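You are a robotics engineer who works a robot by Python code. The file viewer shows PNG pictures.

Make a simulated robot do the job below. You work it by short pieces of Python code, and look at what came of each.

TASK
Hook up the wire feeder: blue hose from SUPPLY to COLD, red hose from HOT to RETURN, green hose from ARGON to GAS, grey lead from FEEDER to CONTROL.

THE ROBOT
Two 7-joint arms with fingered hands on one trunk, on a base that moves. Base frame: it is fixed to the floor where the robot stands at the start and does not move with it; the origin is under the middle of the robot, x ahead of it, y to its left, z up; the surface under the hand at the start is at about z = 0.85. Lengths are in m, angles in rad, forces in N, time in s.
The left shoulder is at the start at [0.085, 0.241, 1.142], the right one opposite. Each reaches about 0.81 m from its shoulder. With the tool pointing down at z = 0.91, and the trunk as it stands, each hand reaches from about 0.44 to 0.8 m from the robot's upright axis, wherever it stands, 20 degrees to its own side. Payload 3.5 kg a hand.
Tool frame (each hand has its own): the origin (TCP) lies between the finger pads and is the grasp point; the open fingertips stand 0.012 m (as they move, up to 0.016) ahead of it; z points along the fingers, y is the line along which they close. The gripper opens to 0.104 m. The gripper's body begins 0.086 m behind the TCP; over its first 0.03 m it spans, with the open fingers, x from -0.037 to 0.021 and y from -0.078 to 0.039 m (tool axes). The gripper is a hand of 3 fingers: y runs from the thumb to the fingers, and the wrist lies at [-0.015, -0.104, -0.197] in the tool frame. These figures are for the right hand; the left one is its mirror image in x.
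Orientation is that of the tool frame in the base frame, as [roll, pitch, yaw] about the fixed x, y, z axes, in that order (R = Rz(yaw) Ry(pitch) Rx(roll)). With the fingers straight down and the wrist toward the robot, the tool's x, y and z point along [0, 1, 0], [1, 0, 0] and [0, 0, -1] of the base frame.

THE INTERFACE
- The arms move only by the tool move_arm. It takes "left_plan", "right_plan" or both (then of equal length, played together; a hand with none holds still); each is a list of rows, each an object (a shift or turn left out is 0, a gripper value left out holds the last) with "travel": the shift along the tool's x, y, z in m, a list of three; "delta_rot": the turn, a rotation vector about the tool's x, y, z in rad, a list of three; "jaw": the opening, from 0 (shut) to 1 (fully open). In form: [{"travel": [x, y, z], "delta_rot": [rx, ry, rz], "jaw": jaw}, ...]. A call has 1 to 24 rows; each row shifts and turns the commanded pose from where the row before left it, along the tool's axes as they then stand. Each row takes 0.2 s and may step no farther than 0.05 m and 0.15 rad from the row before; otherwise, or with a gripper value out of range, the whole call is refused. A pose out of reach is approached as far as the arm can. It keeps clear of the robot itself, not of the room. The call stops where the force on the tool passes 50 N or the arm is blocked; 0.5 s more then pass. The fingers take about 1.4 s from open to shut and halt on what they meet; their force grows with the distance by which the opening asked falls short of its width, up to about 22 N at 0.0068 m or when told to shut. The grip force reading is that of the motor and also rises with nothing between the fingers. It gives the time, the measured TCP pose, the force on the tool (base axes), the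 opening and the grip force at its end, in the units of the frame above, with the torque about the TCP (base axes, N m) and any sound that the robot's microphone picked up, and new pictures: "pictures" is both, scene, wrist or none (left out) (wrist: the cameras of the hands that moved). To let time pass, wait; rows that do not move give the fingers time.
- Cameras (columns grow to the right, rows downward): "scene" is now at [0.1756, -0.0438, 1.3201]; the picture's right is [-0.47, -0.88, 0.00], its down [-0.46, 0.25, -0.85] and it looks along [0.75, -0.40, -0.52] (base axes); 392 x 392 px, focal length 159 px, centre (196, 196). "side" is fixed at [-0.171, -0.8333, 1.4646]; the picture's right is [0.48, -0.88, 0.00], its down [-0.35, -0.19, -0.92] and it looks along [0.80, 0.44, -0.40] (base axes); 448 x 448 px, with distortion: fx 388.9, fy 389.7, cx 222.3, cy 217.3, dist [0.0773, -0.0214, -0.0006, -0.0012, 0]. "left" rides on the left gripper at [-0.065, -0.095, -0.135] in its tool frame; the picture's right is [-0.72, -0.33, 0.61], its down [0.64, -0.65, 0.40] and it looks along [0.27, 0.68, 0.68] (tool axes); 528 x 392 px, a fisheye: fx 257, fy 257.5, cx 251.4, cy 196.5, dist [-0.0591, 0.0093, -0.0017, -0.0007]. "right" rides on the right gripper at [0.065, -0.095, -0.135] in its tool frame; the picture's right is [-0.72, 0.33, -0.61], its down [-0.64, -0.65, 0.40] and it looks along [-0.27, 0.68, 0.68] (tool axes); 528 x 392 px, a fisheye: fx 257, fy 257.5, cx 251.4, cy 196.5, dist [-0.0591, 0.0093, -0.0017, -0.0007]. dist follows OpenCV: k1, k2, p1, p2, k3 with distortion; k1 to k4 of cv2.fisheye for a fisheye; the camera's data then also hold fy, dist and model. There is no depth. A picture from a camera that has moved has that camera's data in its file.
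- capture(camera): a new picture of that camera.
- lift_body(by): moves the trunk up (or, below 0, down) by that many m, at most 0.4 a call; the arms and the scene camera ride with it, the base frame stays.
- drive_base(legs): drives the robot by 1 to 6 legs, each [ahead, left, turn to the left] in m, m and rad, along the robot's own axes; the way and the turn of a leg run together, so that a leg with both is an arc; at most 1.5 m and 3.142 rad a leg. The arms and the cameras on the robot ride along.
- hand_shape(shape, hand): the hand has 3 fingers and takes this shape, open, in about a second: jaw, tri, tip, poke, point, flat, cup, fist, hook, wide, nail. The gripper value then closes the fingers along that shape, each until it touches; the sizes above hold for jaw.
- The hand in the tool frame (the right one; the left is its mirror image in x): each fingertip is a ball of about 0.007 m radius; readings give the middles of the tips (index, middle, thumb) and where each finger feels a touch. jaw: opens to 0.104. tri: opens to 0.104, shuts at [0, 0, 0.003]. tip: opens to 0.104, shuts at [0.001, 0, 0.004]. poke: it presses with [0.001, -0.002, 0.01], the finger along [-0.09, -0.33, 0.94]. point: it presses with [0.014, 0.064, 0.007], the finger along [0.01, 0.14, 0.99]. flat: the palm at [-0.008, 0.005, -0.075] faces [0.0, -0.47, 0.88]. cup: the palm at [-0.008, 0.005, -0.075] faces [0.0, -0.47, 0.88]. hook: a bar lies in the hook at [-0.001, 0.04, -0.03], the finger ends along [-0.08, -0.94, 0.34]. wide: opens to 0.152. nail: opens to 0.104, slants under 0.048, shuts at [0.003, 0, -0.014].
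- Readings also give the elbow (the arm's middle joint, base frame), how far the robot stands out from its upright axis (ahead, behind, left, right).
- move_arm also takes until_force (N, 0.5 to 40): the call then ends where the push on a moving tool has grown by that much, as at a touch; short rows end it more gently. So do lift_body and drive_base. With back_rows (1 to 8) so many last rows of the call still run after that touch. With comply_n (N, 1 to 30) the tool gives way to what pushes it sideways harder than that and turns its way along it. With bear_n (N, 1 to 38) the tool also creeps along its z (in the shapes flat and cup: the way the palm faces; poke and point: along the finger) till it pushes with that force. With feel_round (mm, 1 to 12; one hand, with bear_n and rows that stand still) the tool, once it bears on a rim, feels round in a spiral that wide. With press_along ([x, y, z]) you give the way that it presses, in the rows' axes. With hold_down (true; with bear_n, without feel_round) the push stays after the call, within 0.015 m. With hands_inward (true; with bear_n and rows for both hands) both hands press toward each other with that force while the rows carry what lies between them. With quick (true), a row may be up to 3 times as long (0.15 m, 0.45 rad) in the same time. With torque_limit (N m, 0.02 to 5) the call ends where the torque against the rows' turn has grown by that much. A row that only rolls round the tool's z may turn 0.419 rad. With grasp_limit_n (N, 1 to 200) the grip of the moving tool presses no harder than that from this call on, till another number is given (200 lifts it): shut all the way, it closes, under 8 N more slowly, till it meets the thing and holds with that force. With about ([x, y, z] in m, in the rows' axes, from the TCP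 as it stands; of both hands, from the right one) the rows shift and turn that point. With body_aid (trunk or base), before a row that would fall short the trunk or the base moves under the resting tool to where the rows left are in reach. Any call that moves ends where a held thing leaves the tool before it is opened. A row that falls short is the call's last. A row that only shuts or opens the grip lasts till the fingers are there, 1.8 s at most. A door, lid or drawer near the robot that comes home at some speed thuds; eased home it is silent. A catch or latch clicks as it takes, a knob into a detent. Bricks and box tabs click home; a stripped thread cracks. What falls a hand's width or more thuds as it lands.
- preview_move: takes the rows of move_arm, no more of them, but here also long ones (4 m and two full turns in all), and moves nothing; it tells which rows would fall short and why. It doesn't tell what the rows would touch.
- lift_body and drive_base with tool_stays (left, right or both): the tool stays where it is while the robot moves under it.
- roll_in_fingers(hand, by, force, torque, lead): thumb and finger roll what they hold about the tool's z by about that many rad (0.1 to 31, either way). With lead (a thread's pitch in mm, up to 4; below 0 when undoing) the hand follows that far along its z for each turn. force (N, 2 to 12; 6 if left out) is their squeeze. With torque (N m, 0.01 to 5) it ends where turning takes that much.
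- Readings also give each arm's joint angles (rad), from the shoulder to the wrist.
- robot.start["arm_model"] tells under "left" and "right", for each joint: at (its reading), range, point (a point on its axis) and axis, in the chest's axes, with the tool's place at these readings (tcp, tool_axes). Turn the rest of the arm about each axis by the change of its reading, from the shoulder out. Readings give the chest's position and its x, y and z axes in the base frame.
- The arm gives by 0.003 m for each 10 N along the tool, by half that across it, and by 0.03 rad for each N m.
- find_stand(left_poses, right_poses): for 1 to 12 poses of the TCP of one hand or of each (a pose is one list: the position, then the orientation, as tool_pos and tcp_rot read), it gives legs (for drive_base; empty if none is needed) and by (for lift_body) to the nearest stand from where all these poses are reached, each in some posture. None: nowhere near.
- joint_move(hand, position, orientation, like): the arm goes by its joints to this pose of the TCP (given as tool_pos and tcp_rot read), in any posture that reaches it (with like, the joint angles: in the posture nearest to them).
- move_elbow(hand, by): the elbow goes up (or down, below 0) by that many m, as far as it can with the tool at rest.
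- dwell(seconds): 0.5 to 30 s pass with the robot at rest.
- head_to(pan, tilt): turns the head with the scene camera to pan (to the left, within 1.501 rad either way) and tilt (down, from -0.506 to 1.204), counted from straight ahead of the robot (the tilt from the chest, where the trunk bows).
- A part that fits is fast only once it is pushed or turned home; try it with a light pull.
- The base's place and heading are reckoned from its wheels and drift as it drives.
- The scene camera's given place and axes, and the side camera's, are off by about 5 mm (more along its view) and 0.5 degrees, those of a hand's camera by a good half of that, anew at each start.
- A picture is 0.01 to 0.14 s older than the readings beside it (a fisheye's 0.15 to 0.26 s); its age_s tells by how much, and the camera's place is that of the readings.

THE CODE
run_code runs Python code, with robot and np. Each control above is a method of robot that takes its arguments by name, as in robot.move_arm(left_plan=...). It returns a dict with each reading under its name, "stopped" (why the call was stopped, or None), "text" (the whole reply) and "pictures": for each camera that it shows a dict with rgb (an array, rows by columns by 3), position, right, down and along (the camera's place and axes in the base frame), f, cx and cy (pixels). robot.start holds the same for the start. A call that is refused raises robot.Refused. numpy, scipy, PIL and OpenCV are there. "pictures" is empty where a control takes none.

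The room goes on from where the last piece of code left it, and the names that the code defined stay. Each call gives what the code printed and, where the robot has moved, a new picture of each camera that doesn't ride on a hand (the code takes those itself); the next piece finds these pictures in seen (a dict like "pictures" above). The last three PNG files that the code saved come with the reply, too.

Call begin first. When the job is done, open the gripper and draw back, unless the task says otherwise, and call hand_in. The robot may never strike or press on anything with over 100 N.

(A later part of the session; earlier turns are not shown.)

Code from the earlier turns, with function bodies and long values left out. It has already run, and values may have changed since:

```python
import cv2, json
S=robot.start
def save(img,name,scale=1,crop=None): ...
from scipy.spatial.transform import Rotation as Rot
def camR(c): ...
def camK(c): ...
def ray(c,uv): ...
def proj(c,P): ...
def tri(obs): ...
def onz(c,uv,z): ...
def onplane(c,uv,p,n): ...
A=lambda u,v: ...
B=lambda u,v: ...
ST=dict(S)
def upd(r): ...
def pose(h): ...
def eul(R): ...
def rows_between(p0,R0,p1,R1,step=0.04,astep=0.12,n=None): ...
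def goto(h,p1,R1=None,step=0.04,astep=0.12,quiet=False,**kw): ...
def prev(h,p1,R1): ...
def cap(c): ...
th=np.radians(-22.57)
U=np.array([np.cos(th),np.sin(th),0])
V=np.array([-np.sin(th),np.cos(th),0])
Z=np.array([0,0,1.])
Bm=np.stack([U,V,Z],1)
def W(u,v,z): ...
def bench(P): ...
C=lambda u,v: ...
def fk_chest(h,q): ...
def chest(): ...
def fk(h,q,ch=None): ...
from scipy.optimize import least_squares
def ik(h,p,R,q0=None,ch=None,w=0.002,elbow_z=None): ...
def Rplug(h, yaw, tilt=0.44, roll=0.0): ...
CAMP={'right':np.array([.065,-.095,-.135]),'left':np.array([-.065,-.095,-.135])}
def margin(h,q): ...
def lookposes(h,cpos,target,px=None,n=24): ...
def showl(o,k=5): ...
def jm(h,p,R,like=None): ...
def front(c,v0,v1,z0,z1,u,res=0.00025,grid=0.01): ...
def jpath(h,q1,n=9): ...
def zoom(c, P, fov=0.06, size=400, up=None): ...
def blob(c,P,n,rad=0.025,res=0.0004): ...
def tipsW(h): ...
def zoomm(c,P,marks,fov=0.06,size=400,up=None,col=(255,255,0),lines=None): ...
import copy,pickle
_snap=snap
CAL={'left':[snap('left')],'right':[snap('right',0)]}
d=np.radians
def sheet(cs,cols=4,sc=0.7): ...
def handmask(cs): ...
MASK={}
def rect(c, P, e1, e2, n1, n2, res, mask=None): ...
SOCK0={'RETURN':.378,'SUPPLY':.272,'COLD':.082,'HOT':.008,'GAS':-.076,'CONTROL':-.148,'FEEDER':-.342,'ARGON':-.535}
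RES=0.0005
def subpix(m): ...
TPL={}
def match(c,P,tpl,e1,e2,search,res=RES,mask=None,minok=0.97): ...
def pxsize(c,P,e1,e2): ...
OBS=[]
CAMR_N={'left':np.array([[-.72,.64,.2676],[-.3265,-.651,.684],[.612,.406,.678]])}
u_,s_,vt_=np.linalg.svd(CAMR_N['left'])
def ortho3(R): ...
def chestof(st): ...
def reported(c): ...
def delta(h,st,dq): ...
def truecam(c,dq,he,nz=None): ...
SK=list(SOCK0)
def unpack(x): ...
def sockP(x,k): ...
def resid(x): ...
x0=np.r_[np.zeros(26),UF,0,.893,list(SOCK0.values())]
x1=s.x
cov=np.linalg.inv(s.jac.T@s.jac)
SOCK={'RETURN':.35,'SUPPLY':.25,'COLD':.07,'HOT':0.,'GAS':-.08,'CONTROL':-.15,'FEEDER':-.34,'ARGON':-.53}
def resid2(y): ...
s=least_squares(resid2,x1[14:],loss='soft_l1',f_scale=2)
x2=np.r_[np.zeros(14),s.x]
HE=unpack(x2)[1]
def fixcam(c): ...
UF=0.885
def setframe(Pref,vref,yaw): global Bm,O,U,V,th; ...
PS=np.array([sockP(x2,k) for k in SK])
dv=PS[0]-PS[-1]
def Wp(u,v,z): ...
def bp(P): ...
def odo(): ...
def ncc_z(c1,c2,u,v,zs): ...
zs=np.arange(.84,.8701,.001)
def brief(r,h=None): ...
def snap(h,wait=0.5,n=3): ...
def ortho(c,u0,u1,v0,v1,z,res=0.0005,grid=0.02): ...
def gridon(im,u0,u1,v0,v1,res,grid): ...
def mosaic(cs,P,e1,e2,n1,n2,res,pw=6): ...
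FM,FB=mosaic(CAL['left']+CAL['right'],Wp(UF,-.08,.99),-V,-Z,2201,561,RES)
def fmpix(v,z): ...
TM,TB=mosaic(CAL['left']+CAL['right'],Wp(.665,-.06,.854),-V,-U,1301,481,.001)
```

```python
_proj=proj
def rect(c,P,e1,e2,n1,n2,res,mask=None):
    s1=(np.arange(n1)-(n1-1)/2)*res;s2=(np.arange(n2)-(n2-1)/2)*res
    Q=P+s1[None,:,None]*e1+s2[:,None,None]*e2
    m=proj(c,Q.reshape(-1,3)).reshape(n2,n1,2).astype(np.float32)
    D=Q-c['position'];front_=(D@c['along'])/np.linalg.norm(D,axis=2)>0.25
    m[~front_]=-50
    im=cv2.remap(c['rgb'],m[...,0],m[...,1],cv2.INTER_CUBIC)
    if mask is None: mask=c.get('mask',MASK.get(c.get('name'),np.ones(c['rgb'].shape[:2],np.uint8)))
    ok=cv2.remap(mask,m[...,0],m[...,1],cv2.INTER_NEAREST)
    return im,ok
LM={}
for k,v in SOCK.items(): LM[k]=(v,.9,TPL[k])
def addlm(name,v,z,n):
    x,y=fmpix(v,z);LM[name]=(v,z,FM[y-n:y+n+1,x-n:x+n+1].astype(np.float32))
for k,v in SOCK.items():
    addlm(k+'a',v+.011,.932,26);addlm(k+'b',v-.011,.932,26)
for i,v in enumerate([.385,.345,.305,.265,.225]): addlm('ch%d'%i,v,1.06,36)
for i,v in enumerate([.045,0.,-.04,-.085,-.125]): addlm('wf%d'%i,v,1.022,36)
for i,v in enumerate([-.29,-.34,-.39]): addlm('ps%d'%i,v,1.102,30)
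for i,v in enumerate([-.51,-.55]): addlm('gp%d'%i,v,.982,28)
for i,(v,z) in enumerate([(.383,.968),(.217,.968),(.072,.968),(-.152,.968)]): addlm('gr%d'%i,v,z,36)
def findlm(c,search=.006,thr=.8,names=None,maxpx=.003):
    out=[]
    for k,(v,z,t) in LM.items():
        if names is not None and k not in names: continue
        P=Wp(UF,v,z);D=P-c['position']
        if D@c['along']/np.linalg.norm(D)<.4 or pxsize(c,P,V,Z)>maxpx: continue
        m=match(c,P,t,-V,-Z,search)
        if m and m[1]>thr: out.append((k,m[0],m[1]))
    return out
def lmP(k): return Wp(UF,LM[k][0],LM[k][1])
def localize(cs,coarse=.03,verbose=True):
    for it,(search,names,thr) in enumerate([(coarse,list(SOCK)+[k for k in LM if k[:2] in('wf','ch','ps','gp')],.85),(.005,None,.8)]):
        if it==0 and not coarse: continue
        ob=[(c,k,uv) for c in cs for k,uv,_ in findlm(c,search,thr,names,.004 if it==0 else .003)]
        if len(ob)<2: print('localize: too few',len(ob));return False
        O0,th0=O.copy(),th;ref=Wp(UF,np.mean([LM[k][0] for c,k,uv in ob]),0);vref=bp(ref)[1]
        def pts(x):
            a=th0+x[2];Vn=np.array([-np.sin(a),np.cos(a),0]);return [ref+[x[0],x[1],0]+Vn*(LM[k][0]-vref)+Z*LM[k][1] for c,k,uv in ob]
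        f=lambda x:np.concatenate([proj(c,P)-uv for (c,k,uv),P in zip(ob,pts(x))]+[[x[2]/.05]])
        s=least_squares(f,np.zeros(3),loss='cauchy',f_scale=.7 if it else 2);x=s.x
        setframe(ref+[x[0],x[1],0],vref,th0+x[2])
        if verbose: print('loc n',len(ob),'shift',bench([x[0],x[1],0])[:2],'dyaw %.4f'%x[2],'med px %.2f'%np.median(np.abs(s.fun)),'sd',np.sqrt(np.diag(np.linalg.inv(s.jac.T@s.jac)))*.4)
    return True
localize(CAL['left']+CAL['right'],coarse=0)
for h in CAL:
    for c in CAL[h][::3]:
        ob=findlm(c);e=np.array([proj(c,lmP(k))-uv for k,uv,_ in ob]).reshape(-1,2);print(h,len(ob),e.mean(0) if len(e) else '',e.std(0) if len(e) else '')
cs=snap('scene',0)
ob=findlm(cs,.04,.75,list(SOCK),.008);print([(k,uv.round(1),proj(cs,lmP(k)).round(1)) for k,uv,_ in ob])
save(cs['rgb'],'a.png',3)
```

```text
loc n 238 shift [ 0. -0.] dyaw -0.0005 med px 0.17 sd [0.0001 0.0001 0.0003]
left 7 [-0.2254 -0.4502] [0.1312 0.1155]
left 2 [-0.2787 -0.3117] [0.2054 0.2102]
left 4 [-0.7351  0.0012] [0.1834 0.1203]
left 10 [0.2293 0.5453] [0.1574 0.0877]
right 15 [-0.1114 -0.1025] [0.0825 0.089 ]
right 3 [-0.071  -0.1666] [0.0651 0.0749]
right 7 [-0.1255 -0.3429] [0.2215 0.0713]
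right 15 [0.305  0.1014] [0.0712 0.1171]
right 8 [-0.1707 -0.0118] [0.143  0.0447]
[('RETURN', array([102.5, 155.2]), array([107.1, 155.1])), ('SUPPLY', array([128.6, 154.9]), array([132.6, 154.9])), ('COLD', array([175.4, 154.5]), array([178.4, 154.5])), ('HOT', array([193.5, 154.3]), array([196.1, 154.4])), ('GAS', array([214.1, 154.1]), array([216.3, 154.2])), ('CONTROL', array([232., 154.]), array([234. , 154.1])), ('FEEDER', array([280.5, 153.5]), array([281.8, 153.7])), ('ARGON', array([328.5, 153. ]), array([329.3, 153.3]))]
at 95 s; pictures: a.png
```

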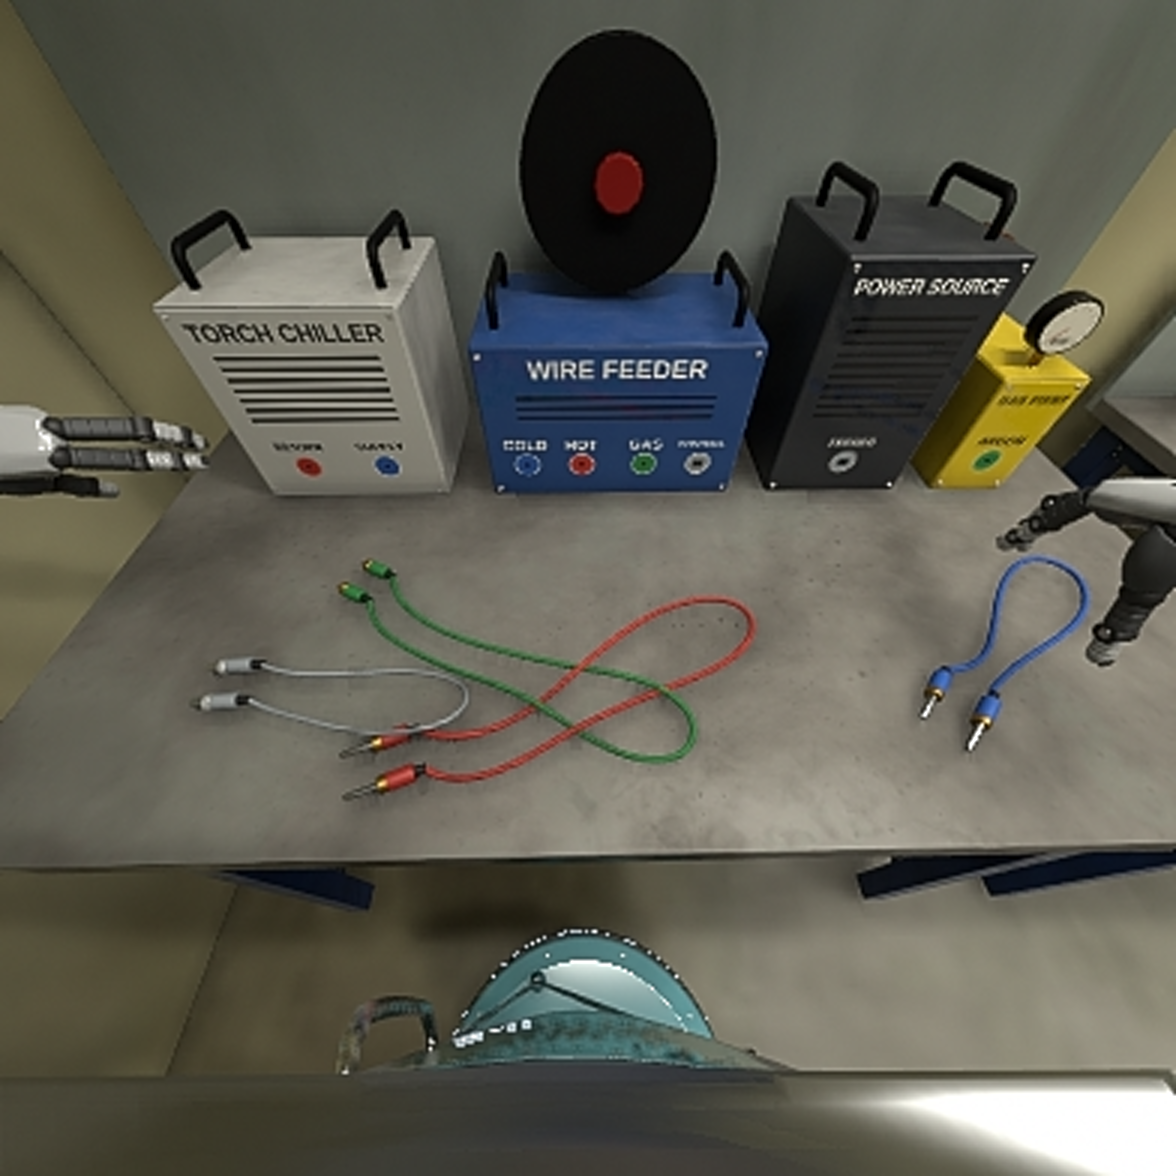

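```python
C3=lambda u,v:np.array([(u+.5)/3-.5,(v+.5)/3-.5])
ob=[(lmP(k),uv) for k,uv,_ in findlm(cs,.04,.75,None,.008) if k in SOCK or k[:2] in('wf',)]
ob=[(P,uv) for P,uv in ob if np.linalg.norm(proj(cs,P)-uv)<7]
ob+=[(Wp(.620,.347,.8585),C3(236,665)),(Wp(.581,.344,.8585),C3(222,702)),(Wp(.502,.150,.8585),C3(402,776)),(Wp(.590,-.347,.8585),C3(938,683)),(Wp(.560,-.379,.8585),C3(986,707)),(Wp(.748,.239,.8585),C3(380,570)),(Wp(.712,.258,.8585),C3(356,593))]
def scenefix(c,x):
    c2=dict(c);raw=c.get('raw',c);R=camR(raw);c2['raw']={k:raw[k] for k in('position','right','down','along')}
    c2['position']=raw['position']+R@x[:3];c2['right'],c2['down'],c2['along']=(R@Rot.from_rotvec(x[3:6]).as_matrix()).T;return c2
s=least_squares(lambda x:np.concatenate([proj(scenefix(cs,x),P)-uv for P,uv in ob]+[x/np.array([.02]*3+[.03]*3)]),np.zeros(6),loss='soft_l1');XS=s.x;print(XS,np.abs(s.fun).max(),s.fun.std())
def overview(name='a.png',res=.001,c=None,z=.855):
    c=scenefix(c or snap('scene',0,4),XS);save(ortho(c,.42,.92,-.72,.58,z,res,.05),name);return c
def jaw(h,val,**kw):
    r=upd(robot.move_arm(**{h+'_plan':[{'jaw':val}]},**kw));return r
def ready(h,z=1.03,du=.50,dv=.30):
    b=odo();sg=1 if h=='left' else -1
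    return goto(h,Wp(b[0]+du,b[1]+sg*dv,z),Rplug(h,sg*d(60),d(15)))
r=ready('left');r=ready('right')
for j in [.6,.45,.35,.25,.16,.1,.45]:
    jaw('left',j);upd(robot.dwell(seconds=.5));print(j,ST['left_finger_gap'],ST['left_fingertips'])
overview()
```

```text
[0.008  0.0027 0.0131 0.0095 0.0035 0.0024] 2.256755112389925 0.5513214183442207
left uvz [0.6972 0.3106 1.0285] F [ 0.7 -0.4  0.4] M [-0.    0.01 -0.02] gap 0.1039 gf 0.0 q [ 1.08  1.   -0.42  2.15  1.1  -1.67  0.17] el [0.435 0.496 1.058]
right uvz [ 0.6975 -0.2882  1.0294] F [ 0.2 -0.8  0. ] M [ 0.03 -0.02 -0.02] gap 0.104 gf 0.0 q [-0.16  2.33  0.3   2.13  1.56 -0.55  0.46] el [ 0.372 -0.446  1.333]
0.6 0.0628 [[-0.0062, 0.0384, 0.004], [0.0115, 0.0381, 0.0043], [0.0009, -0.039, 0.0028]]
0.45 0.046 [[-0.0057, 0.03, 0.0043], [0.0109, 0.0299, 0.0041], [0.0001, -0.0312, 0.0033]]
0.35 0.0373 [[-0.0064, 0.026, 0.0041], [0.0107, 0.0262, 0.0038], [-0.0011, -0.0259, 0.0031]]
0.25 0.0276 [[-0.0061, 0.0203, 0.0042], [0.0103, 0.0199, 0.0038], [0.0003, -0.0199, 0.0028]]
0.16 0.016 [[-0.0061, 0.0144, 0.0041], [0.0111, 0.0149, 0.0036], [-0.0005, -0.0162, 0.0025]]
0.1 0.01 [[-0.0063, 0.0122, 0.0038], [0.0109, 0.012, 0.0044], [0.0, -0.0129, 0.0027]]
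0.45 0.0455 [[-0.0062, 0.0295, 0.0034], [0.0107, 0.0311, 0.0039], [0.0004, -0.0307, 0.003]]
at 110 s; pictures: scene, side, a.png
```

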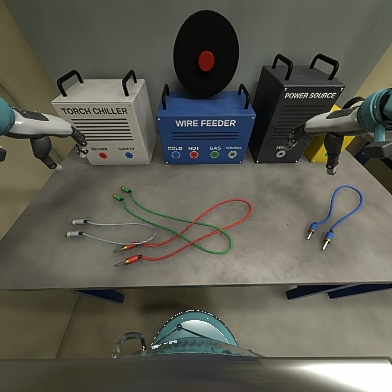

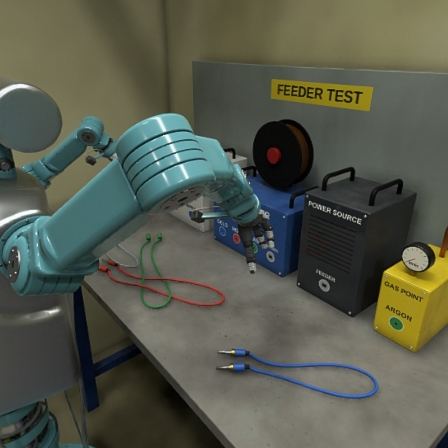

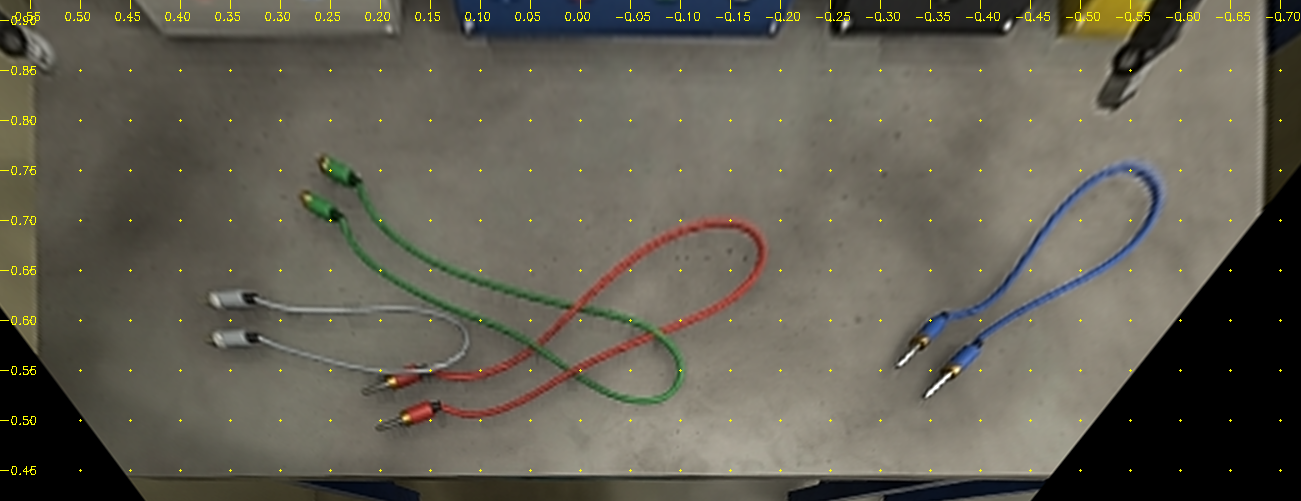

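```python
r=upd(robot.move_elbow(hand='right',by=-0.25));brief(r,'right')
def chest_at(ub,vb,yaw=0.,z=1.1467,fw=.065,pitch=.1815):
    Rz=Rot.from_euler('z',th+yaw).as_matrix()
    return Wp(ub,vb,z)+Rz@np.array([fw,0,0]),Rz@Rot.from_euler('y',pitch).as_matrix()
QW={'left':np.array([.9,1.0,-.45,1.9,1.2,-1.35,0.]),'right':np.array([.9,1.0,-.45,1.9,1.2,-1.35,0.])}
def chk(h,u,v,z,yaw,tilt=15,roll=0,base=None):
    ch=None if base is None else chest_at(*base)
    q,e,ea,el,wr=ik(h,Wp(u,v,z),Rplug(h,d(yaw),d(tilt),d(roll)),QW[h],ch)
    print(h,(u,v,z,yaw),'base',base,'q',q.round(2),'err %.3f %.3f'%(e,ea),'marg %.2f'%margin(h,q),'el',bp(el).round(2));return q
for base in [(.0,.1),(.05,.1),(.1,.1)]:
    chk('left',.581,.344,.864,93,10,base=base);chk('left',.51,.47,.864,93,10,base=base);chk('left',.503,.15,.864,108,10,base=base);chk('left',.748,.238,.864,60,10,base=base)
```

```text
right uvz [ 0.6984 -0.2895  1.0296] F [0.5 0.1 0.9] M [-0.01  0.06  0.01] gap 0.104 gf 0.0 q [-1.05  1.92  1.48  2.13  1.32 -1.18  0.35] el [ 0.395 -0.508  1.181]
{'right hand out of reach, approached as far as the arm can': 'row 1'}
left (0.581, 0.344, 0.864, 93) base (0.0, 0.1) q [ 0.94  0.59 -0.72  1.82  0.39 -1.61  0.67] err 0.000 0.000 marg 0.40 el [0.28 0.49 0.97]
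left (0.51, 0.47, 0.864, 93) base (0.0, 0.1) q [ 0.6   1.02 -0.43  2.06  0.61 -1.42  0.62] err 0.000 0.000 marg 0.45 el [0.18 0.59 1.  ]
left (0.503, 0.15, 0.864, 108) base (0.0, 0.1) q [ 1.33  0.2  -1.38  1.77  0.53 -1.99  1.55] err 0.000 0.000 marg 0.02 el [0.36 0.37 1.02]
left (0.748, 0.238, 0.864, 60) base (0.0, 0.1) q [ 1.43  0.09 -0.84  0.57  0.78 -0.97 -0.24] err 0.000 0.000 marg 0.49 el [0.38 0.35 1.06]
left (0.581, 0.344, 0.864, 93) base (0.05, 0.1) q [ 0.83  0.67 -0.69  2.04  0.38 -1.7   0.74] err 0.000 0.000 marg 0.31 el [0.3  0.51 0.96]
left (0.51, 0.47, 0.864, 93) base (0.05, 0.1) q [ 0.35  1.13 -0.27  2.25  0.62 -1.42  0.71] err 0.000 0.000 marg 0.26 el [0.19 0.61 1.01]
left (0.503, 0.15, 0.864, 108) base (0.05, 0.1) q [ 1.49  0.22 -1.6   1.94  0.76 -1.99  1.86] err 0.000 0.000 marg 0.02 el [0.42 0.38 1.07]
left (0.748, 0.238, 0.864, 60) base (0.05, 0.1) q [ 1.25  0.27 -0.84  1.11  0.68 -1.15 -0.  ] err 0.000 0.000 marg 0.68 el [0.4  0.4  1.02]
left (0.581, 0.344, 0.864, 93) base (0.1, 0.1) q [ 0.72  0.73 -0.66  2.24  0.37 -1.78  0.81] err 0.000 0.000 marg 0.23 el [0.33 0.53 0.95]
left (0.51, 0.47, 0.864, 93) base (0.1, 0.1) q [ 0.54  1.53 -0.7   2.42  0.62 -1.18  1.09] err 0.000 0.000 marg 0.09 el [0.22 0.64 1.12]
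left (0.503, 0.15, 0.864, 108) base (0.1, 0.1) q [ 1.61  0.18 -1.75  2.1   0.92 -1.99  2.12] err 0.000 0.000 marg 0.02 el [0.48 0.37 1.1 ]
left (0.748, 0.238, 0.864, 60) base (0.1, 0.1) q [ 1.13  0.38 -0.83  1.43  0.64 -1.28  0.13] err 0.000 0.000 marg 0.73 el [0.43 0.43 0.99]
at 113 s; pictures: scene, side
```

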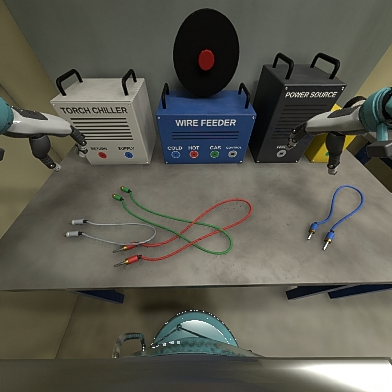

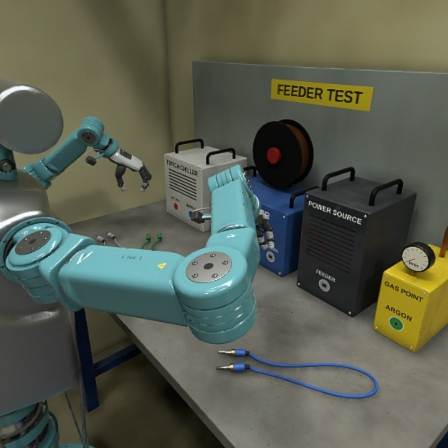

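```python
def drive_to(u,v,yaw=0.,**kw):
    b=odo();dv_=np.array([u-b[0],v-b[1]]);c_,s_=np.cos(b[2]),np.sin(b[2])
    leg=[c_*dv_[0]+s_*dv_[1],-s_*dv_[0]+c_*dv_[1],0.];legs=[leg]
    if abs(yaw-b[2])>0.03: legs.append([0.,0.,yaw-b[2]])
    r=upd(robot.drive_base(legs=[[float(x) for x in l] for l in legs],**kw));brief(r);print('base',odo());return r
def jpath(h,q1,n=7):
    q0=np.array(ST[h+'_joint angles'])
    for s in np.linspace(0,1,n):
        p,R,Ts=fk(h,q0+(q1-q0)*s);print('%.2f'%s,'tcp',bp(p).round(2),'cam',bp(p+R@CAMP[h]).round(2),'wr',bp(Ts[5][0]).round(2),'el',bp(Ts[3][0]).round(2))
r=drive_to(.03,.03)
p,R=pose('right');q=ik('right',p,R,QW['right'])[0];jpath('right',q)
r=jm('right',p,R,q)
r=goto('left',Wp(.581,.37,.94),Rplug('left',d(93),d(10)))
jaw('left',.27)
cl=snap('left');cr=snap('right',0)
localize([cl,cr])
save(cl['rgb'],'a.png',2);save(ortho(cl,.52,.66,.27,.41,.858,.0002),'b.png')
```

```text
left uvz [0.5298 0.3288 1.0283] F [-0.5  0.7 -0.3] M [-0.   -0.02  0.  ] gap 0.0455 gf 0.2 q [ 1.1   1.   -0.42  2.15  1.12 -1.68  0.17] el [0.276 0.512 1.052]
right uvz [ 0.5277 -0.2697  1.0286] F [-0.4  0.4  1.3] M [ 0.02 -0.02  0.02] gap 0.104 gf 0.0 q [-1.05  1.92  1.49  2.13  1.33 -1.2   0.35] el [ 0.226 -0.49   1.18 ]
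base [ 0.0272  0.0273 -0.0163]
0.00 tcp [ 0.53 -0.27  1.03] cam [ 0.4  -0.23  1.14] wr [ 0.42 -0.29  1.22] el [ 0.23 -0.49  1.18]
0.17 tcp [ 0.51 -0.36  1.05] cam [ 0.39 -0.29  1.15] wr [ 0.4  -0.34  1.24] el [ 0.17 -0.5   1.18]
0.33 tcp [ 0.48 -0.42  1.04] cam [ 0.37 -0.33  1.15] wr [ 0.37 -0.39  1.23] el [ 0.14 -0.51  1.16]
0.50 tcp [ 0.47 -0.43  1.02] cam [ 0.37 -0.35  1.13] wr [ 0.36 -0.41  1.22] el [ 0.13 -0.51  1.11]
0.67 tcp [ 0.48 -0.4   1.  ] cam [ 0.37 -0.33  1.12] wr [ 0.38 -0.4   1.2 ] el [ 0.15 -0.5   1.07]
0.83 tcp [ 0.5  -0.34  1.  ] cam [ 0.39 -0.29  1.12] wr [ 0.4  -0.36  1.2 ] el [ 0.2  -0.49  1.05]
1.00 tcp [ 0.53 -0.27  1.03] cam [ 0.4  -0.23  1.14] wr [ 0.42 -0.29  1.22] el [ 0.27 -0.46  1.06]
right uvz [ 0.5282 -0.2708  1.0288] F [-0.4  0.2  0.9] M [ 0.01 -0.03  0.01] gap 0.104 gf 0.1 q [ 1.16  0.98 -0.49  2.13  1.11 -1.67  0.18] el [ 0.272 -0.456  1.058]
left uvz [0.5826 0.3721 0.9401] F [ 0.2 -0.2  0.6] M [-0.02  0.    0.01] gap 0.0455 gf 0.0 q [ 0.97  0.92 -0.53  1.97  0.7  -1.66  0.58] el [0.278 0.498 1.013]
loc n 16 shift [0.0016 0.0008] dyaw 0.0004 med px 0.10 sd [0.0005 0.0002 0.0018]
loc n 32 shift [-0.0001 -0.0001] dyaw 0.0001 med px 0.10 sd [0.0004 0.0002 0.0013]
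at 123 s; pictures: scene, side, a.png, b.png
```

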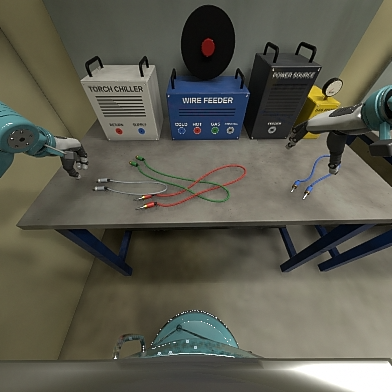

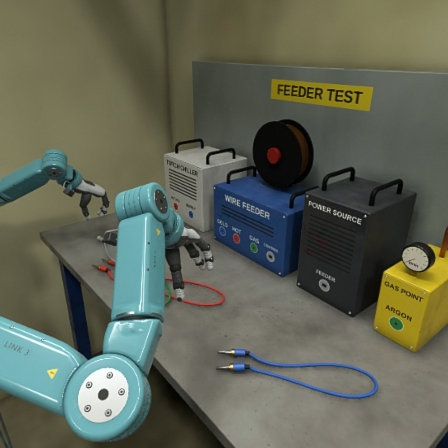

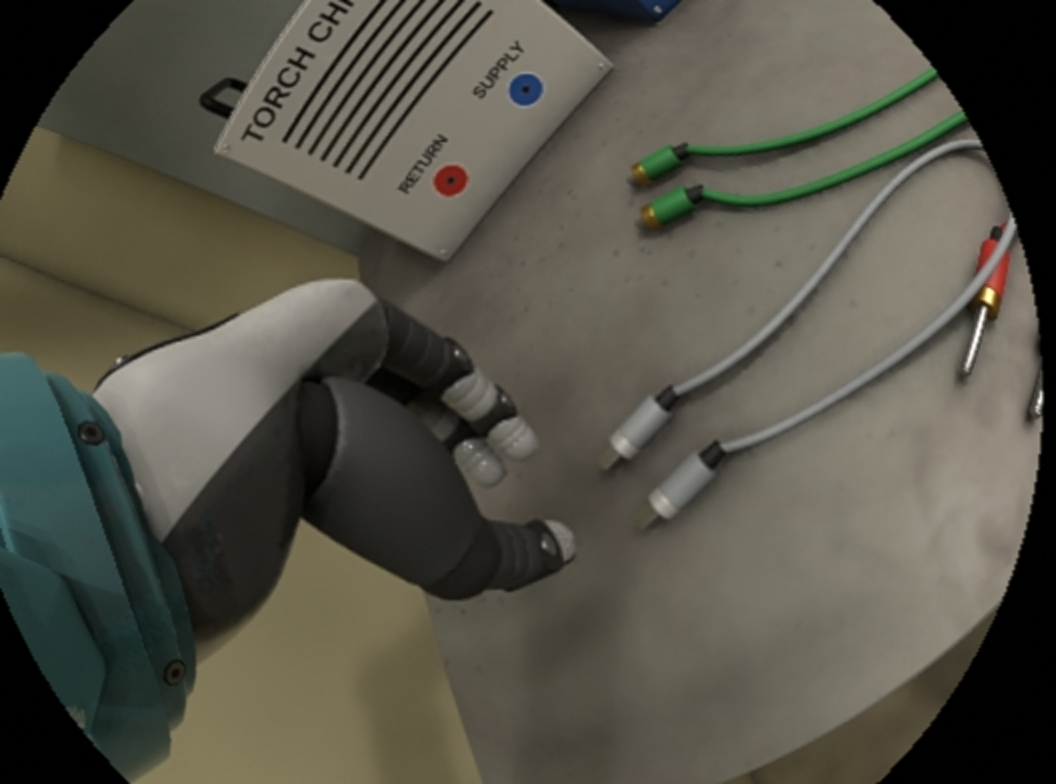

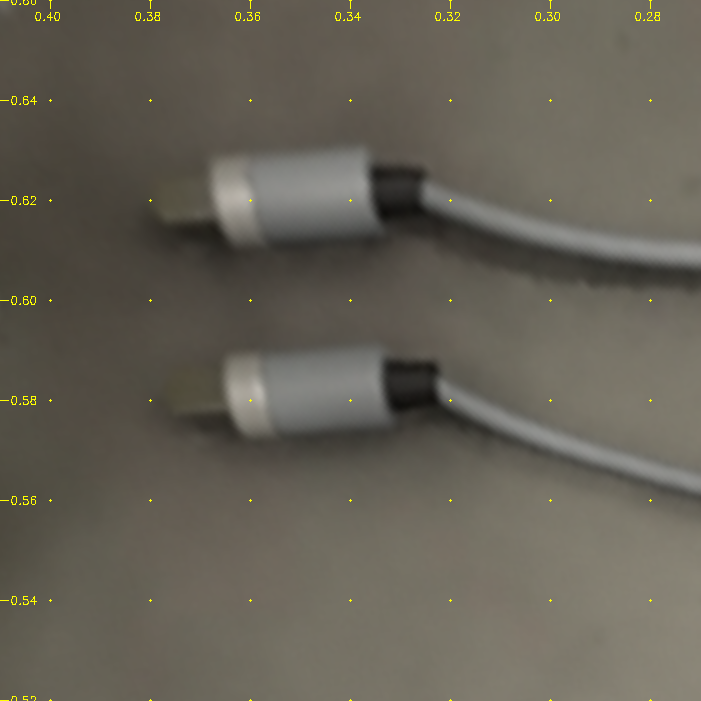

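```python
def dirv(yaw): return np.cos(d(yaw))*U+np.sin(d(yaw))*V
def grasp_pose(h,rear,yaw,tilt=10,off=.010,z=.863,roll=0):
    return Wp(rear[0],rear[1],z)+dirv(yaw)*off,Rplug(h,d(yaw),d(tilt),d(roll))
p,R=grasp_pose('left',(.5827,.332),93.6)
r=goto('left',p+Z*.04,R)
r=goto('left',p+Z*.012,R,step=.015)
r=goto('left',p-Z*.004,R,step=.002,until_force=2)
print(r['text'])
cl=snap('left');save(cl['rgb'],'a.png',2);print(bp(cl['ttool'][0]))
```

```text
left uvz [0.5814 0.3381 0.9049] F [-0.6  0.2  0.7] M [ 0.02  0.01 -0.01] gap 0.0266 gf 0.1 q [ 0.92  0.84 -0.6   1.98  0.58 -1.64  0.65] el [0.281 0.48  0.996]
left uvz [0.5834 0.3436 0.8744] F [ 0.1 -0.5 -0.3] M [ 0.02 -0.01  0.01] gap 0.0266 gf 0.1 q [ 0.86  0.84 -0.61  1.95  0.55 -1.56  0.66] el [0.269 0.479 0.985]
left uvz [0.5823 0.3426 0.8653] F [-0.6 -1.1  1.1] M [-0.02 -0.02  0.01] gap 0.0266 gf 0.1 q [ 0.84  0.84 -0.62  1.95  0.52 -1.54  0.67] el [0.269 0.483 0.985]
STOPPED stopped in row 7 (left hand): the force on the tool changed by as much as was asked; the commanded pose now lies on the row's line, as far along as the tool got
{'left_touch': [None, [0.0098, 0.0381, 0.0007], None], 'stopped in row 7 (left hand)': "the force on the tool changed by as much as was asked; the commanded pose now lies on the row's line, as far along as the tool got"}
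time: 126.9
left_tool_pos: [0.6645, 0.0894, 0.8653]
left_tcp_rot: [-3.141, -0.178, 1.258]
left_contact_force: [-1.0, -0.8, 1.1]
left_moment: [-0.03, -0.01, 0.01]
left_finger_gap: 0.0266
left_grip_force: 0.1
left_shape: jaw
left_fingertips: [[-0.0057, 0.0219, 0.0039], [0.0107, 0.0202, 0.0041], [-0.0001, -0.022, 0.003]]
left_touch: [-, [0.0098, 0.0381, 0.0007], -]
left_joint angles: [0.838, 0.843, -0.62, 1.95, 0.52, -1.545, 0.672]
left_elbow: [0.4253, 0.3361, 0.9848]
right_tool_pos: [0.3848, -0.4599, 1.0288]
right_tcp_rot: [-3.139, 0.261, 1.709]
right_contact_force: [0.1, 1.2, 1.2]
right_moment: [-0.02, 0.0, 0.02]
right_finger_gap: 0.104
right_grip_force: 0.1
right_shape: jaw
right_fingertips: [[0.0064, 0.0582, 0.0032], [-0.0104, 0.0592, 0.0042], [0.0007, -0.0593, 0.0019]]
right_joint angles: [1.161, 0.977, -0.492, 2.135, 1.112, -1.669, 0.182]
right_elbow: [0.0742, -0.5364, 1.0549]
left joints allow a turn about the tool's z of: [3.316, -0.698]
trunk travel left (down, up): [-0.235, 0.52]
robot x, y, heading: [0.03, 0.0032, -0.397]
stands out: [0.61, 0.24, 0.532, 0.561]
chest position: [0.0918, -0.0192, 1.141]
chest axes: [[0.9062, -0.3798, -0.1857], [0.3865, 0.9223, 0.0], [0.1713, -0.0718, 0.9826]]
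head pan, tilt: [0.0, 0.901]
stopped in row 7 (left hand): the force on the tool changed by as much as was asked; the commanded pose now lies on the row's line, as far along as the tool got
[0.5819 0.3421 0.8646]
at 127 s; pictures: scene, side, a.png
```

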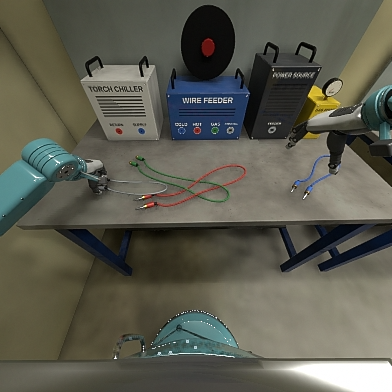

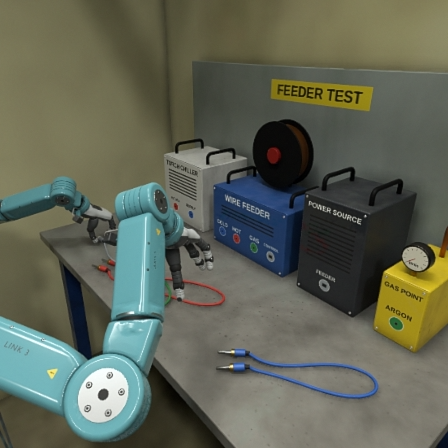

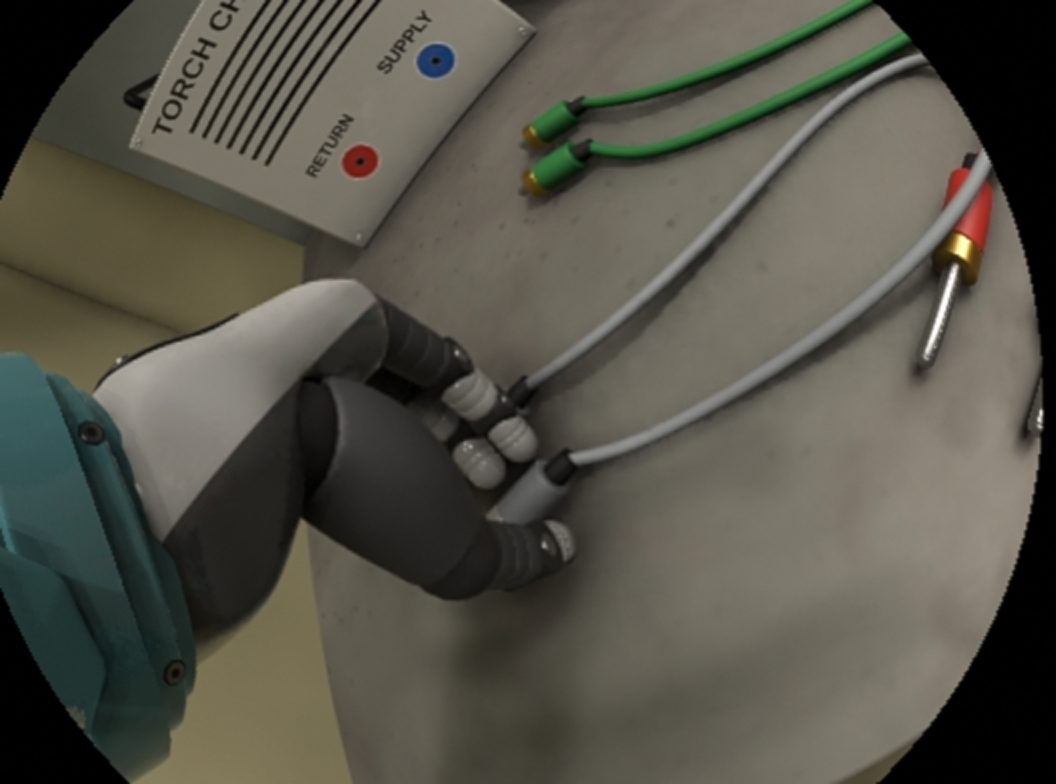

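```python
r=jaw('left',.20);brief(r,'left')
r=goto('left',p-Z*.004-U*.001,R,step=.001,until_force=2)
cl=snap('left');print(bp(cl['ttool'][0]))
r=jaw('left',0.,grasp_limit_n=12);brief(r,'left');print(ST['left_fingertips'])
cl=snap('left');save(cl['rgb'],'a.png',3,(130,130,400,330))
```

```text
left uvz [0.581  0.3429 0.8642] F [-0.1 -0.3 -0.1] M [0.01 0.   0.  ] gap 0.0158 gf 0.4 q [ 0.84  0.84 -0.62  1.95  0.52 -1.54  0.67] el [0.266 0.48  0.98 ]
{'left_mean force': [0.06, -0.08, 0.74], 'right_mean force': [0.14, 0.02, -0.24]}
left uvz [0.581  0.3428 0.8642] F [-1.2  1.1 -0.9] M [-0.01 -0.01  0.02] gap 0.0196 gf 0.0 q [ 0.84  0.84 -0.62  1.95  0.52 -1.54  0.67] el [0.266 0.48  0.98 ]
STOPPED stopped in row 1 (left hand): the held thing left the tool; the commanded pose is now the measured one
{'stopped in row 1 (left hand)': 'the held thing left the tool; the commanded pose is now the measured one'}
[0.5811 0.343  0.8644]
left uvz [0.581  0.3429 0.8643] F [0.3 1.2 0.1] M [-0.03 -0.04  0.  ] gap 0.0107 gf 11.8 q [ 0.84  0.84 -0.62  1.95  0.52 -1.54  0.67] el [0.266 0.48  0.98 ]
{'left_mean force': [-0.06, 0.36, -0.06], 'left_touch': [[-0.0061, 0.0084, 0.0047], [0.0106, 0.0065, 0.0046], [0.0002, -0.0082, 0.0043]], 'right_mean force': [-0.16, -0.06, 0.02]}
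[[-0.0059, 0.012, 0.0045], [0.011, 0.0125, 0.0045], [0.0002, -0.0134, 0.0034]]
at 132 s; pictures: scene, side, a.png
```

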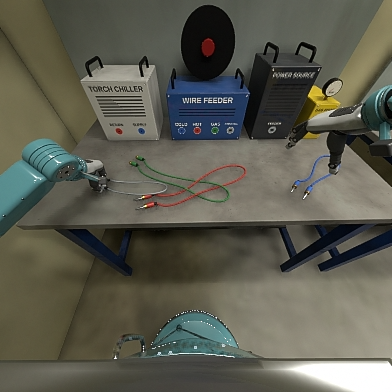

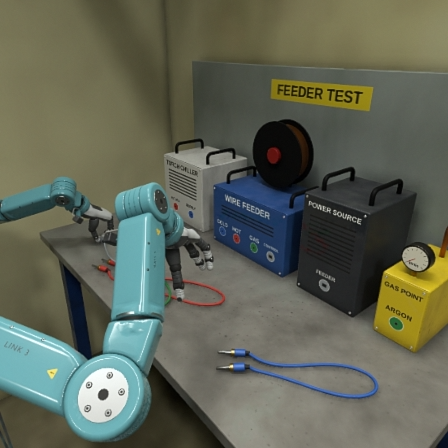

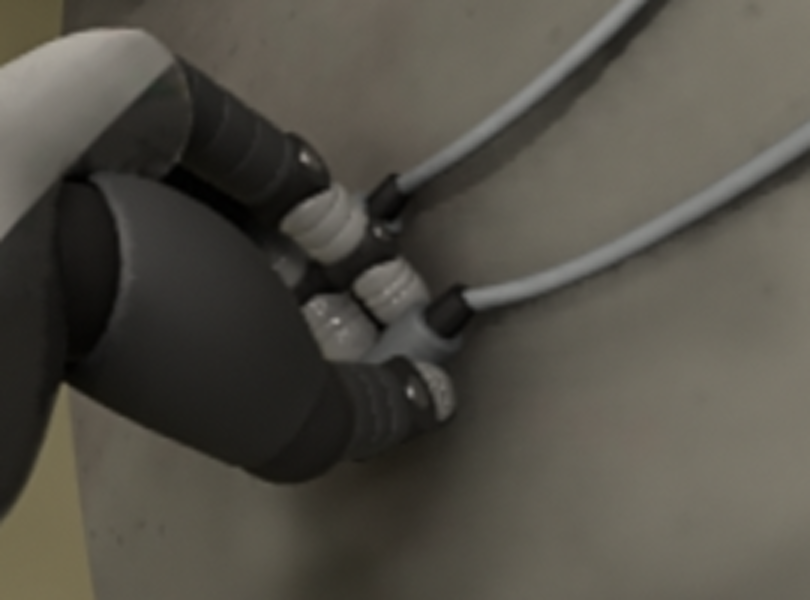

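```python
p0,R=pose('left')
r=goto('left',p0+Z*.03,R,step=.008)
r=goto('left',Wp(.52,.465,.892),R,step=.02)
cl=snap('left');save(cl['rgb'],'a.png',2);overview('b.png')
```

```text
left uvz [0.5809 0.3428 0.8951] F [-0.1 -0.4  0.3] M [-0.   -0.02 -0.01] gap 0.0092 gf 12.3 q [ 0.9   0.84 -0.6   1.97  0.57 -1.62  0.65] el [0.275 0.481 0.991]
{'left_touch': [[-0.0066, 0.008, 0.0045], [0.01, 0.0067, 0.0049], [0.0003, -0.0081, 0.0056]]}
left uvz [0.5223 0.464  0.89  ] F [-0.4 -0.1 -0.1] M [-0.01  0.04 -0.04] gap 0.0091 gf 12.1 q [ 0.46  1.34 -0.3   2.06  0.85 -1.22  0.64] el [0.166 0.558 1.071]
{'left_touch': [[-0.0057, 0.0083, 0.0056], [0.0108, 0.0064, 0.0054], [0.0003, -0.008, 0.0053]]}
at 135 s; pictures: scene, side, a.png, b.png
```

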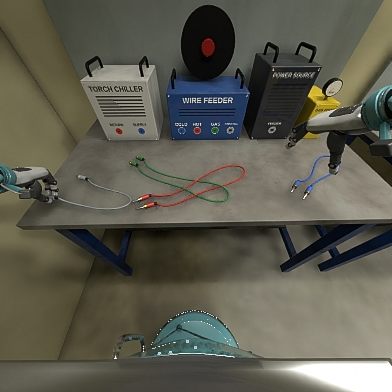

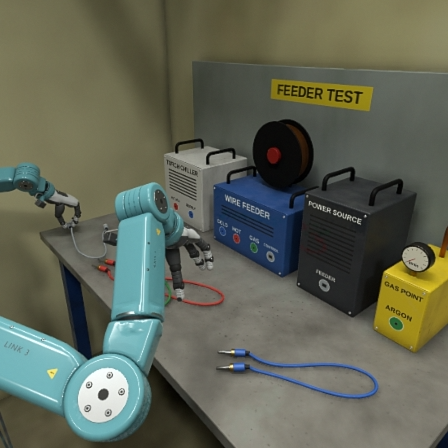

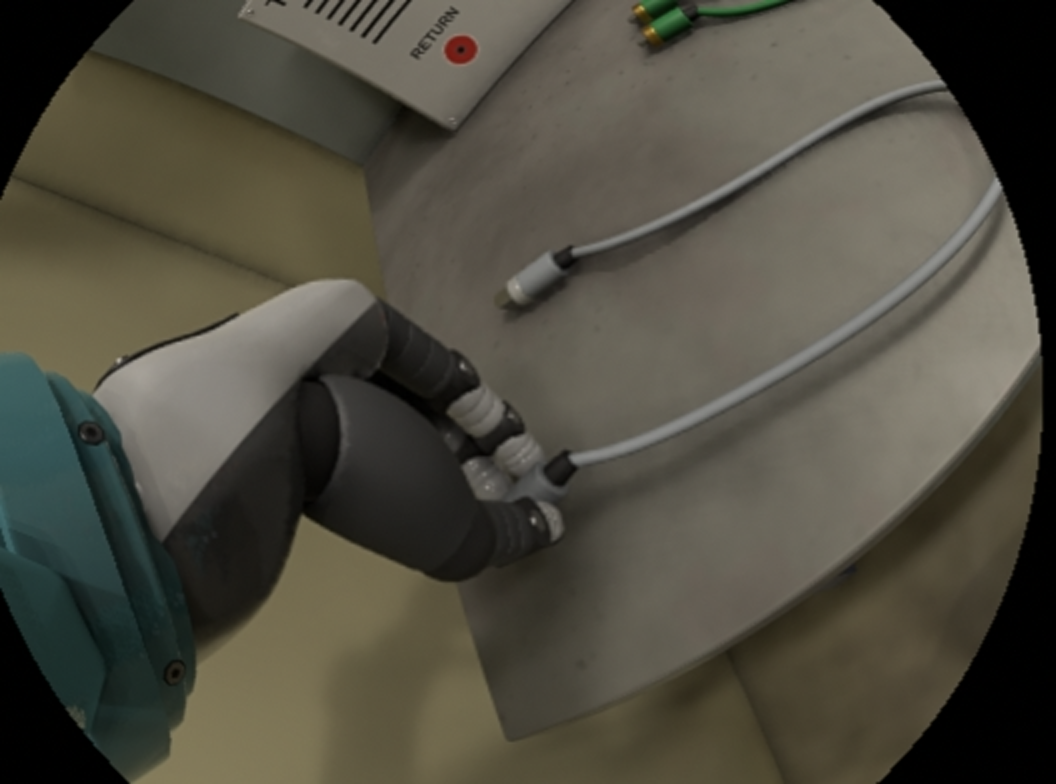

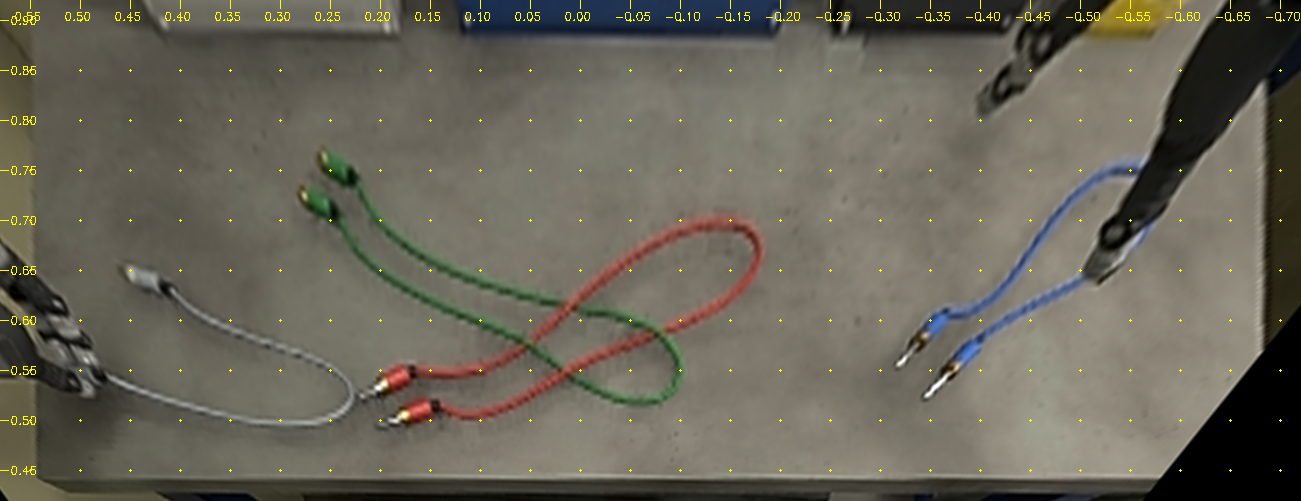

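```python
r=goto('left',Wp(.535,.487,.875),R,step=.015)
r=goto('left',Wp(.535,.487,.861),R,step=.002,until_force=2.5)
r=jaw('left',.22);r=jaw('left',.36);brief(r,'left')
p0,_=pose('left')
r=goto('left',p0+Z*.03,R,step=.01)
r=goto('left',Wp(.58,.42,.96),R)
cl=snap('left');save(cl['rgb'],'a.png',2);overview('b.png')
```

```text
left uvz [0.5344 0.4866 0.8765] F [ 0.1  0.7 -1.1] M [-0.01  0.01 -0.02] gap 0.0091 gf 11.4 q [ 0.46  1.32 -0.31  1.95  0.85 -1.16  0.55] el [0.167 0.56  1.064]
{'left_touch': [[-0.0065, 0.0088, 0.0048], [0.0111, 0.0073, 0.0056], [-0.0007, -0.0073, 0.0049]]}
left uvz [0.535  0.4874 0.8645] F [-0.6 -0.1  1.1] M [0.03 0.03 0.  ] gap 0.0092 gf 11.6 q [ 0.44  1.3  -0.32  1.93  0.83 -1.13  0.56] el [0.169 0.554 1.06 ]
STOPPED stopped in row 8 (left hand): the force on the tool changed by as much as was asked; the commanded pose now lies on the row's line, as far along as the tool got
{'left_touch': [[-0.0054, 0.0071, 0.0041], [0.0108, 0.0068, 0.0051], [-0.0002, -0.008, 0.0054]], 'stopped in row 8 (left hand)': "the force on the tool changed by as much as was asked; the commanded pose now lies on the row's line, as far along as the tool got"}
left uvz [0.535  0.4874 0.8642] F [-0.1 -0.7  0.8] M [0.04 0.05 0.  ] gap 0.0335 gf 0.1 q [ 0.44  1.3  -0.32  1.93  0.83 -1.13  0.56] el [0.169 0.554 1.06 ]
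{'left_mean force': [-0.08, -0.05, -0.04], 'right_mean force': [0.11, 0.05, -0.09]}
left uvz [0.5349 0.4874 0.8949] F [-0.1 -0.6 -0.3] M [0.01 0.02 0.03] gap 0.0335 gf 0.0 q [ 0.5   1.32 -0.3   1.96  0.89 -1.2   0.54] el [0.175 0.557 1.069]
left uvz [0.5802 0.4186 0.9596] F [-0.5  0.2 -0.4] M [-0.01  0.02  0.01] gap 0.0337 gf 0.0 q [ 0.96  1.   -0.45  1.91  0.78 -1.61  0.48] el [0.259 0.513 1.032]
at 148 s; pictures: scene, side, a.png, b.png
```

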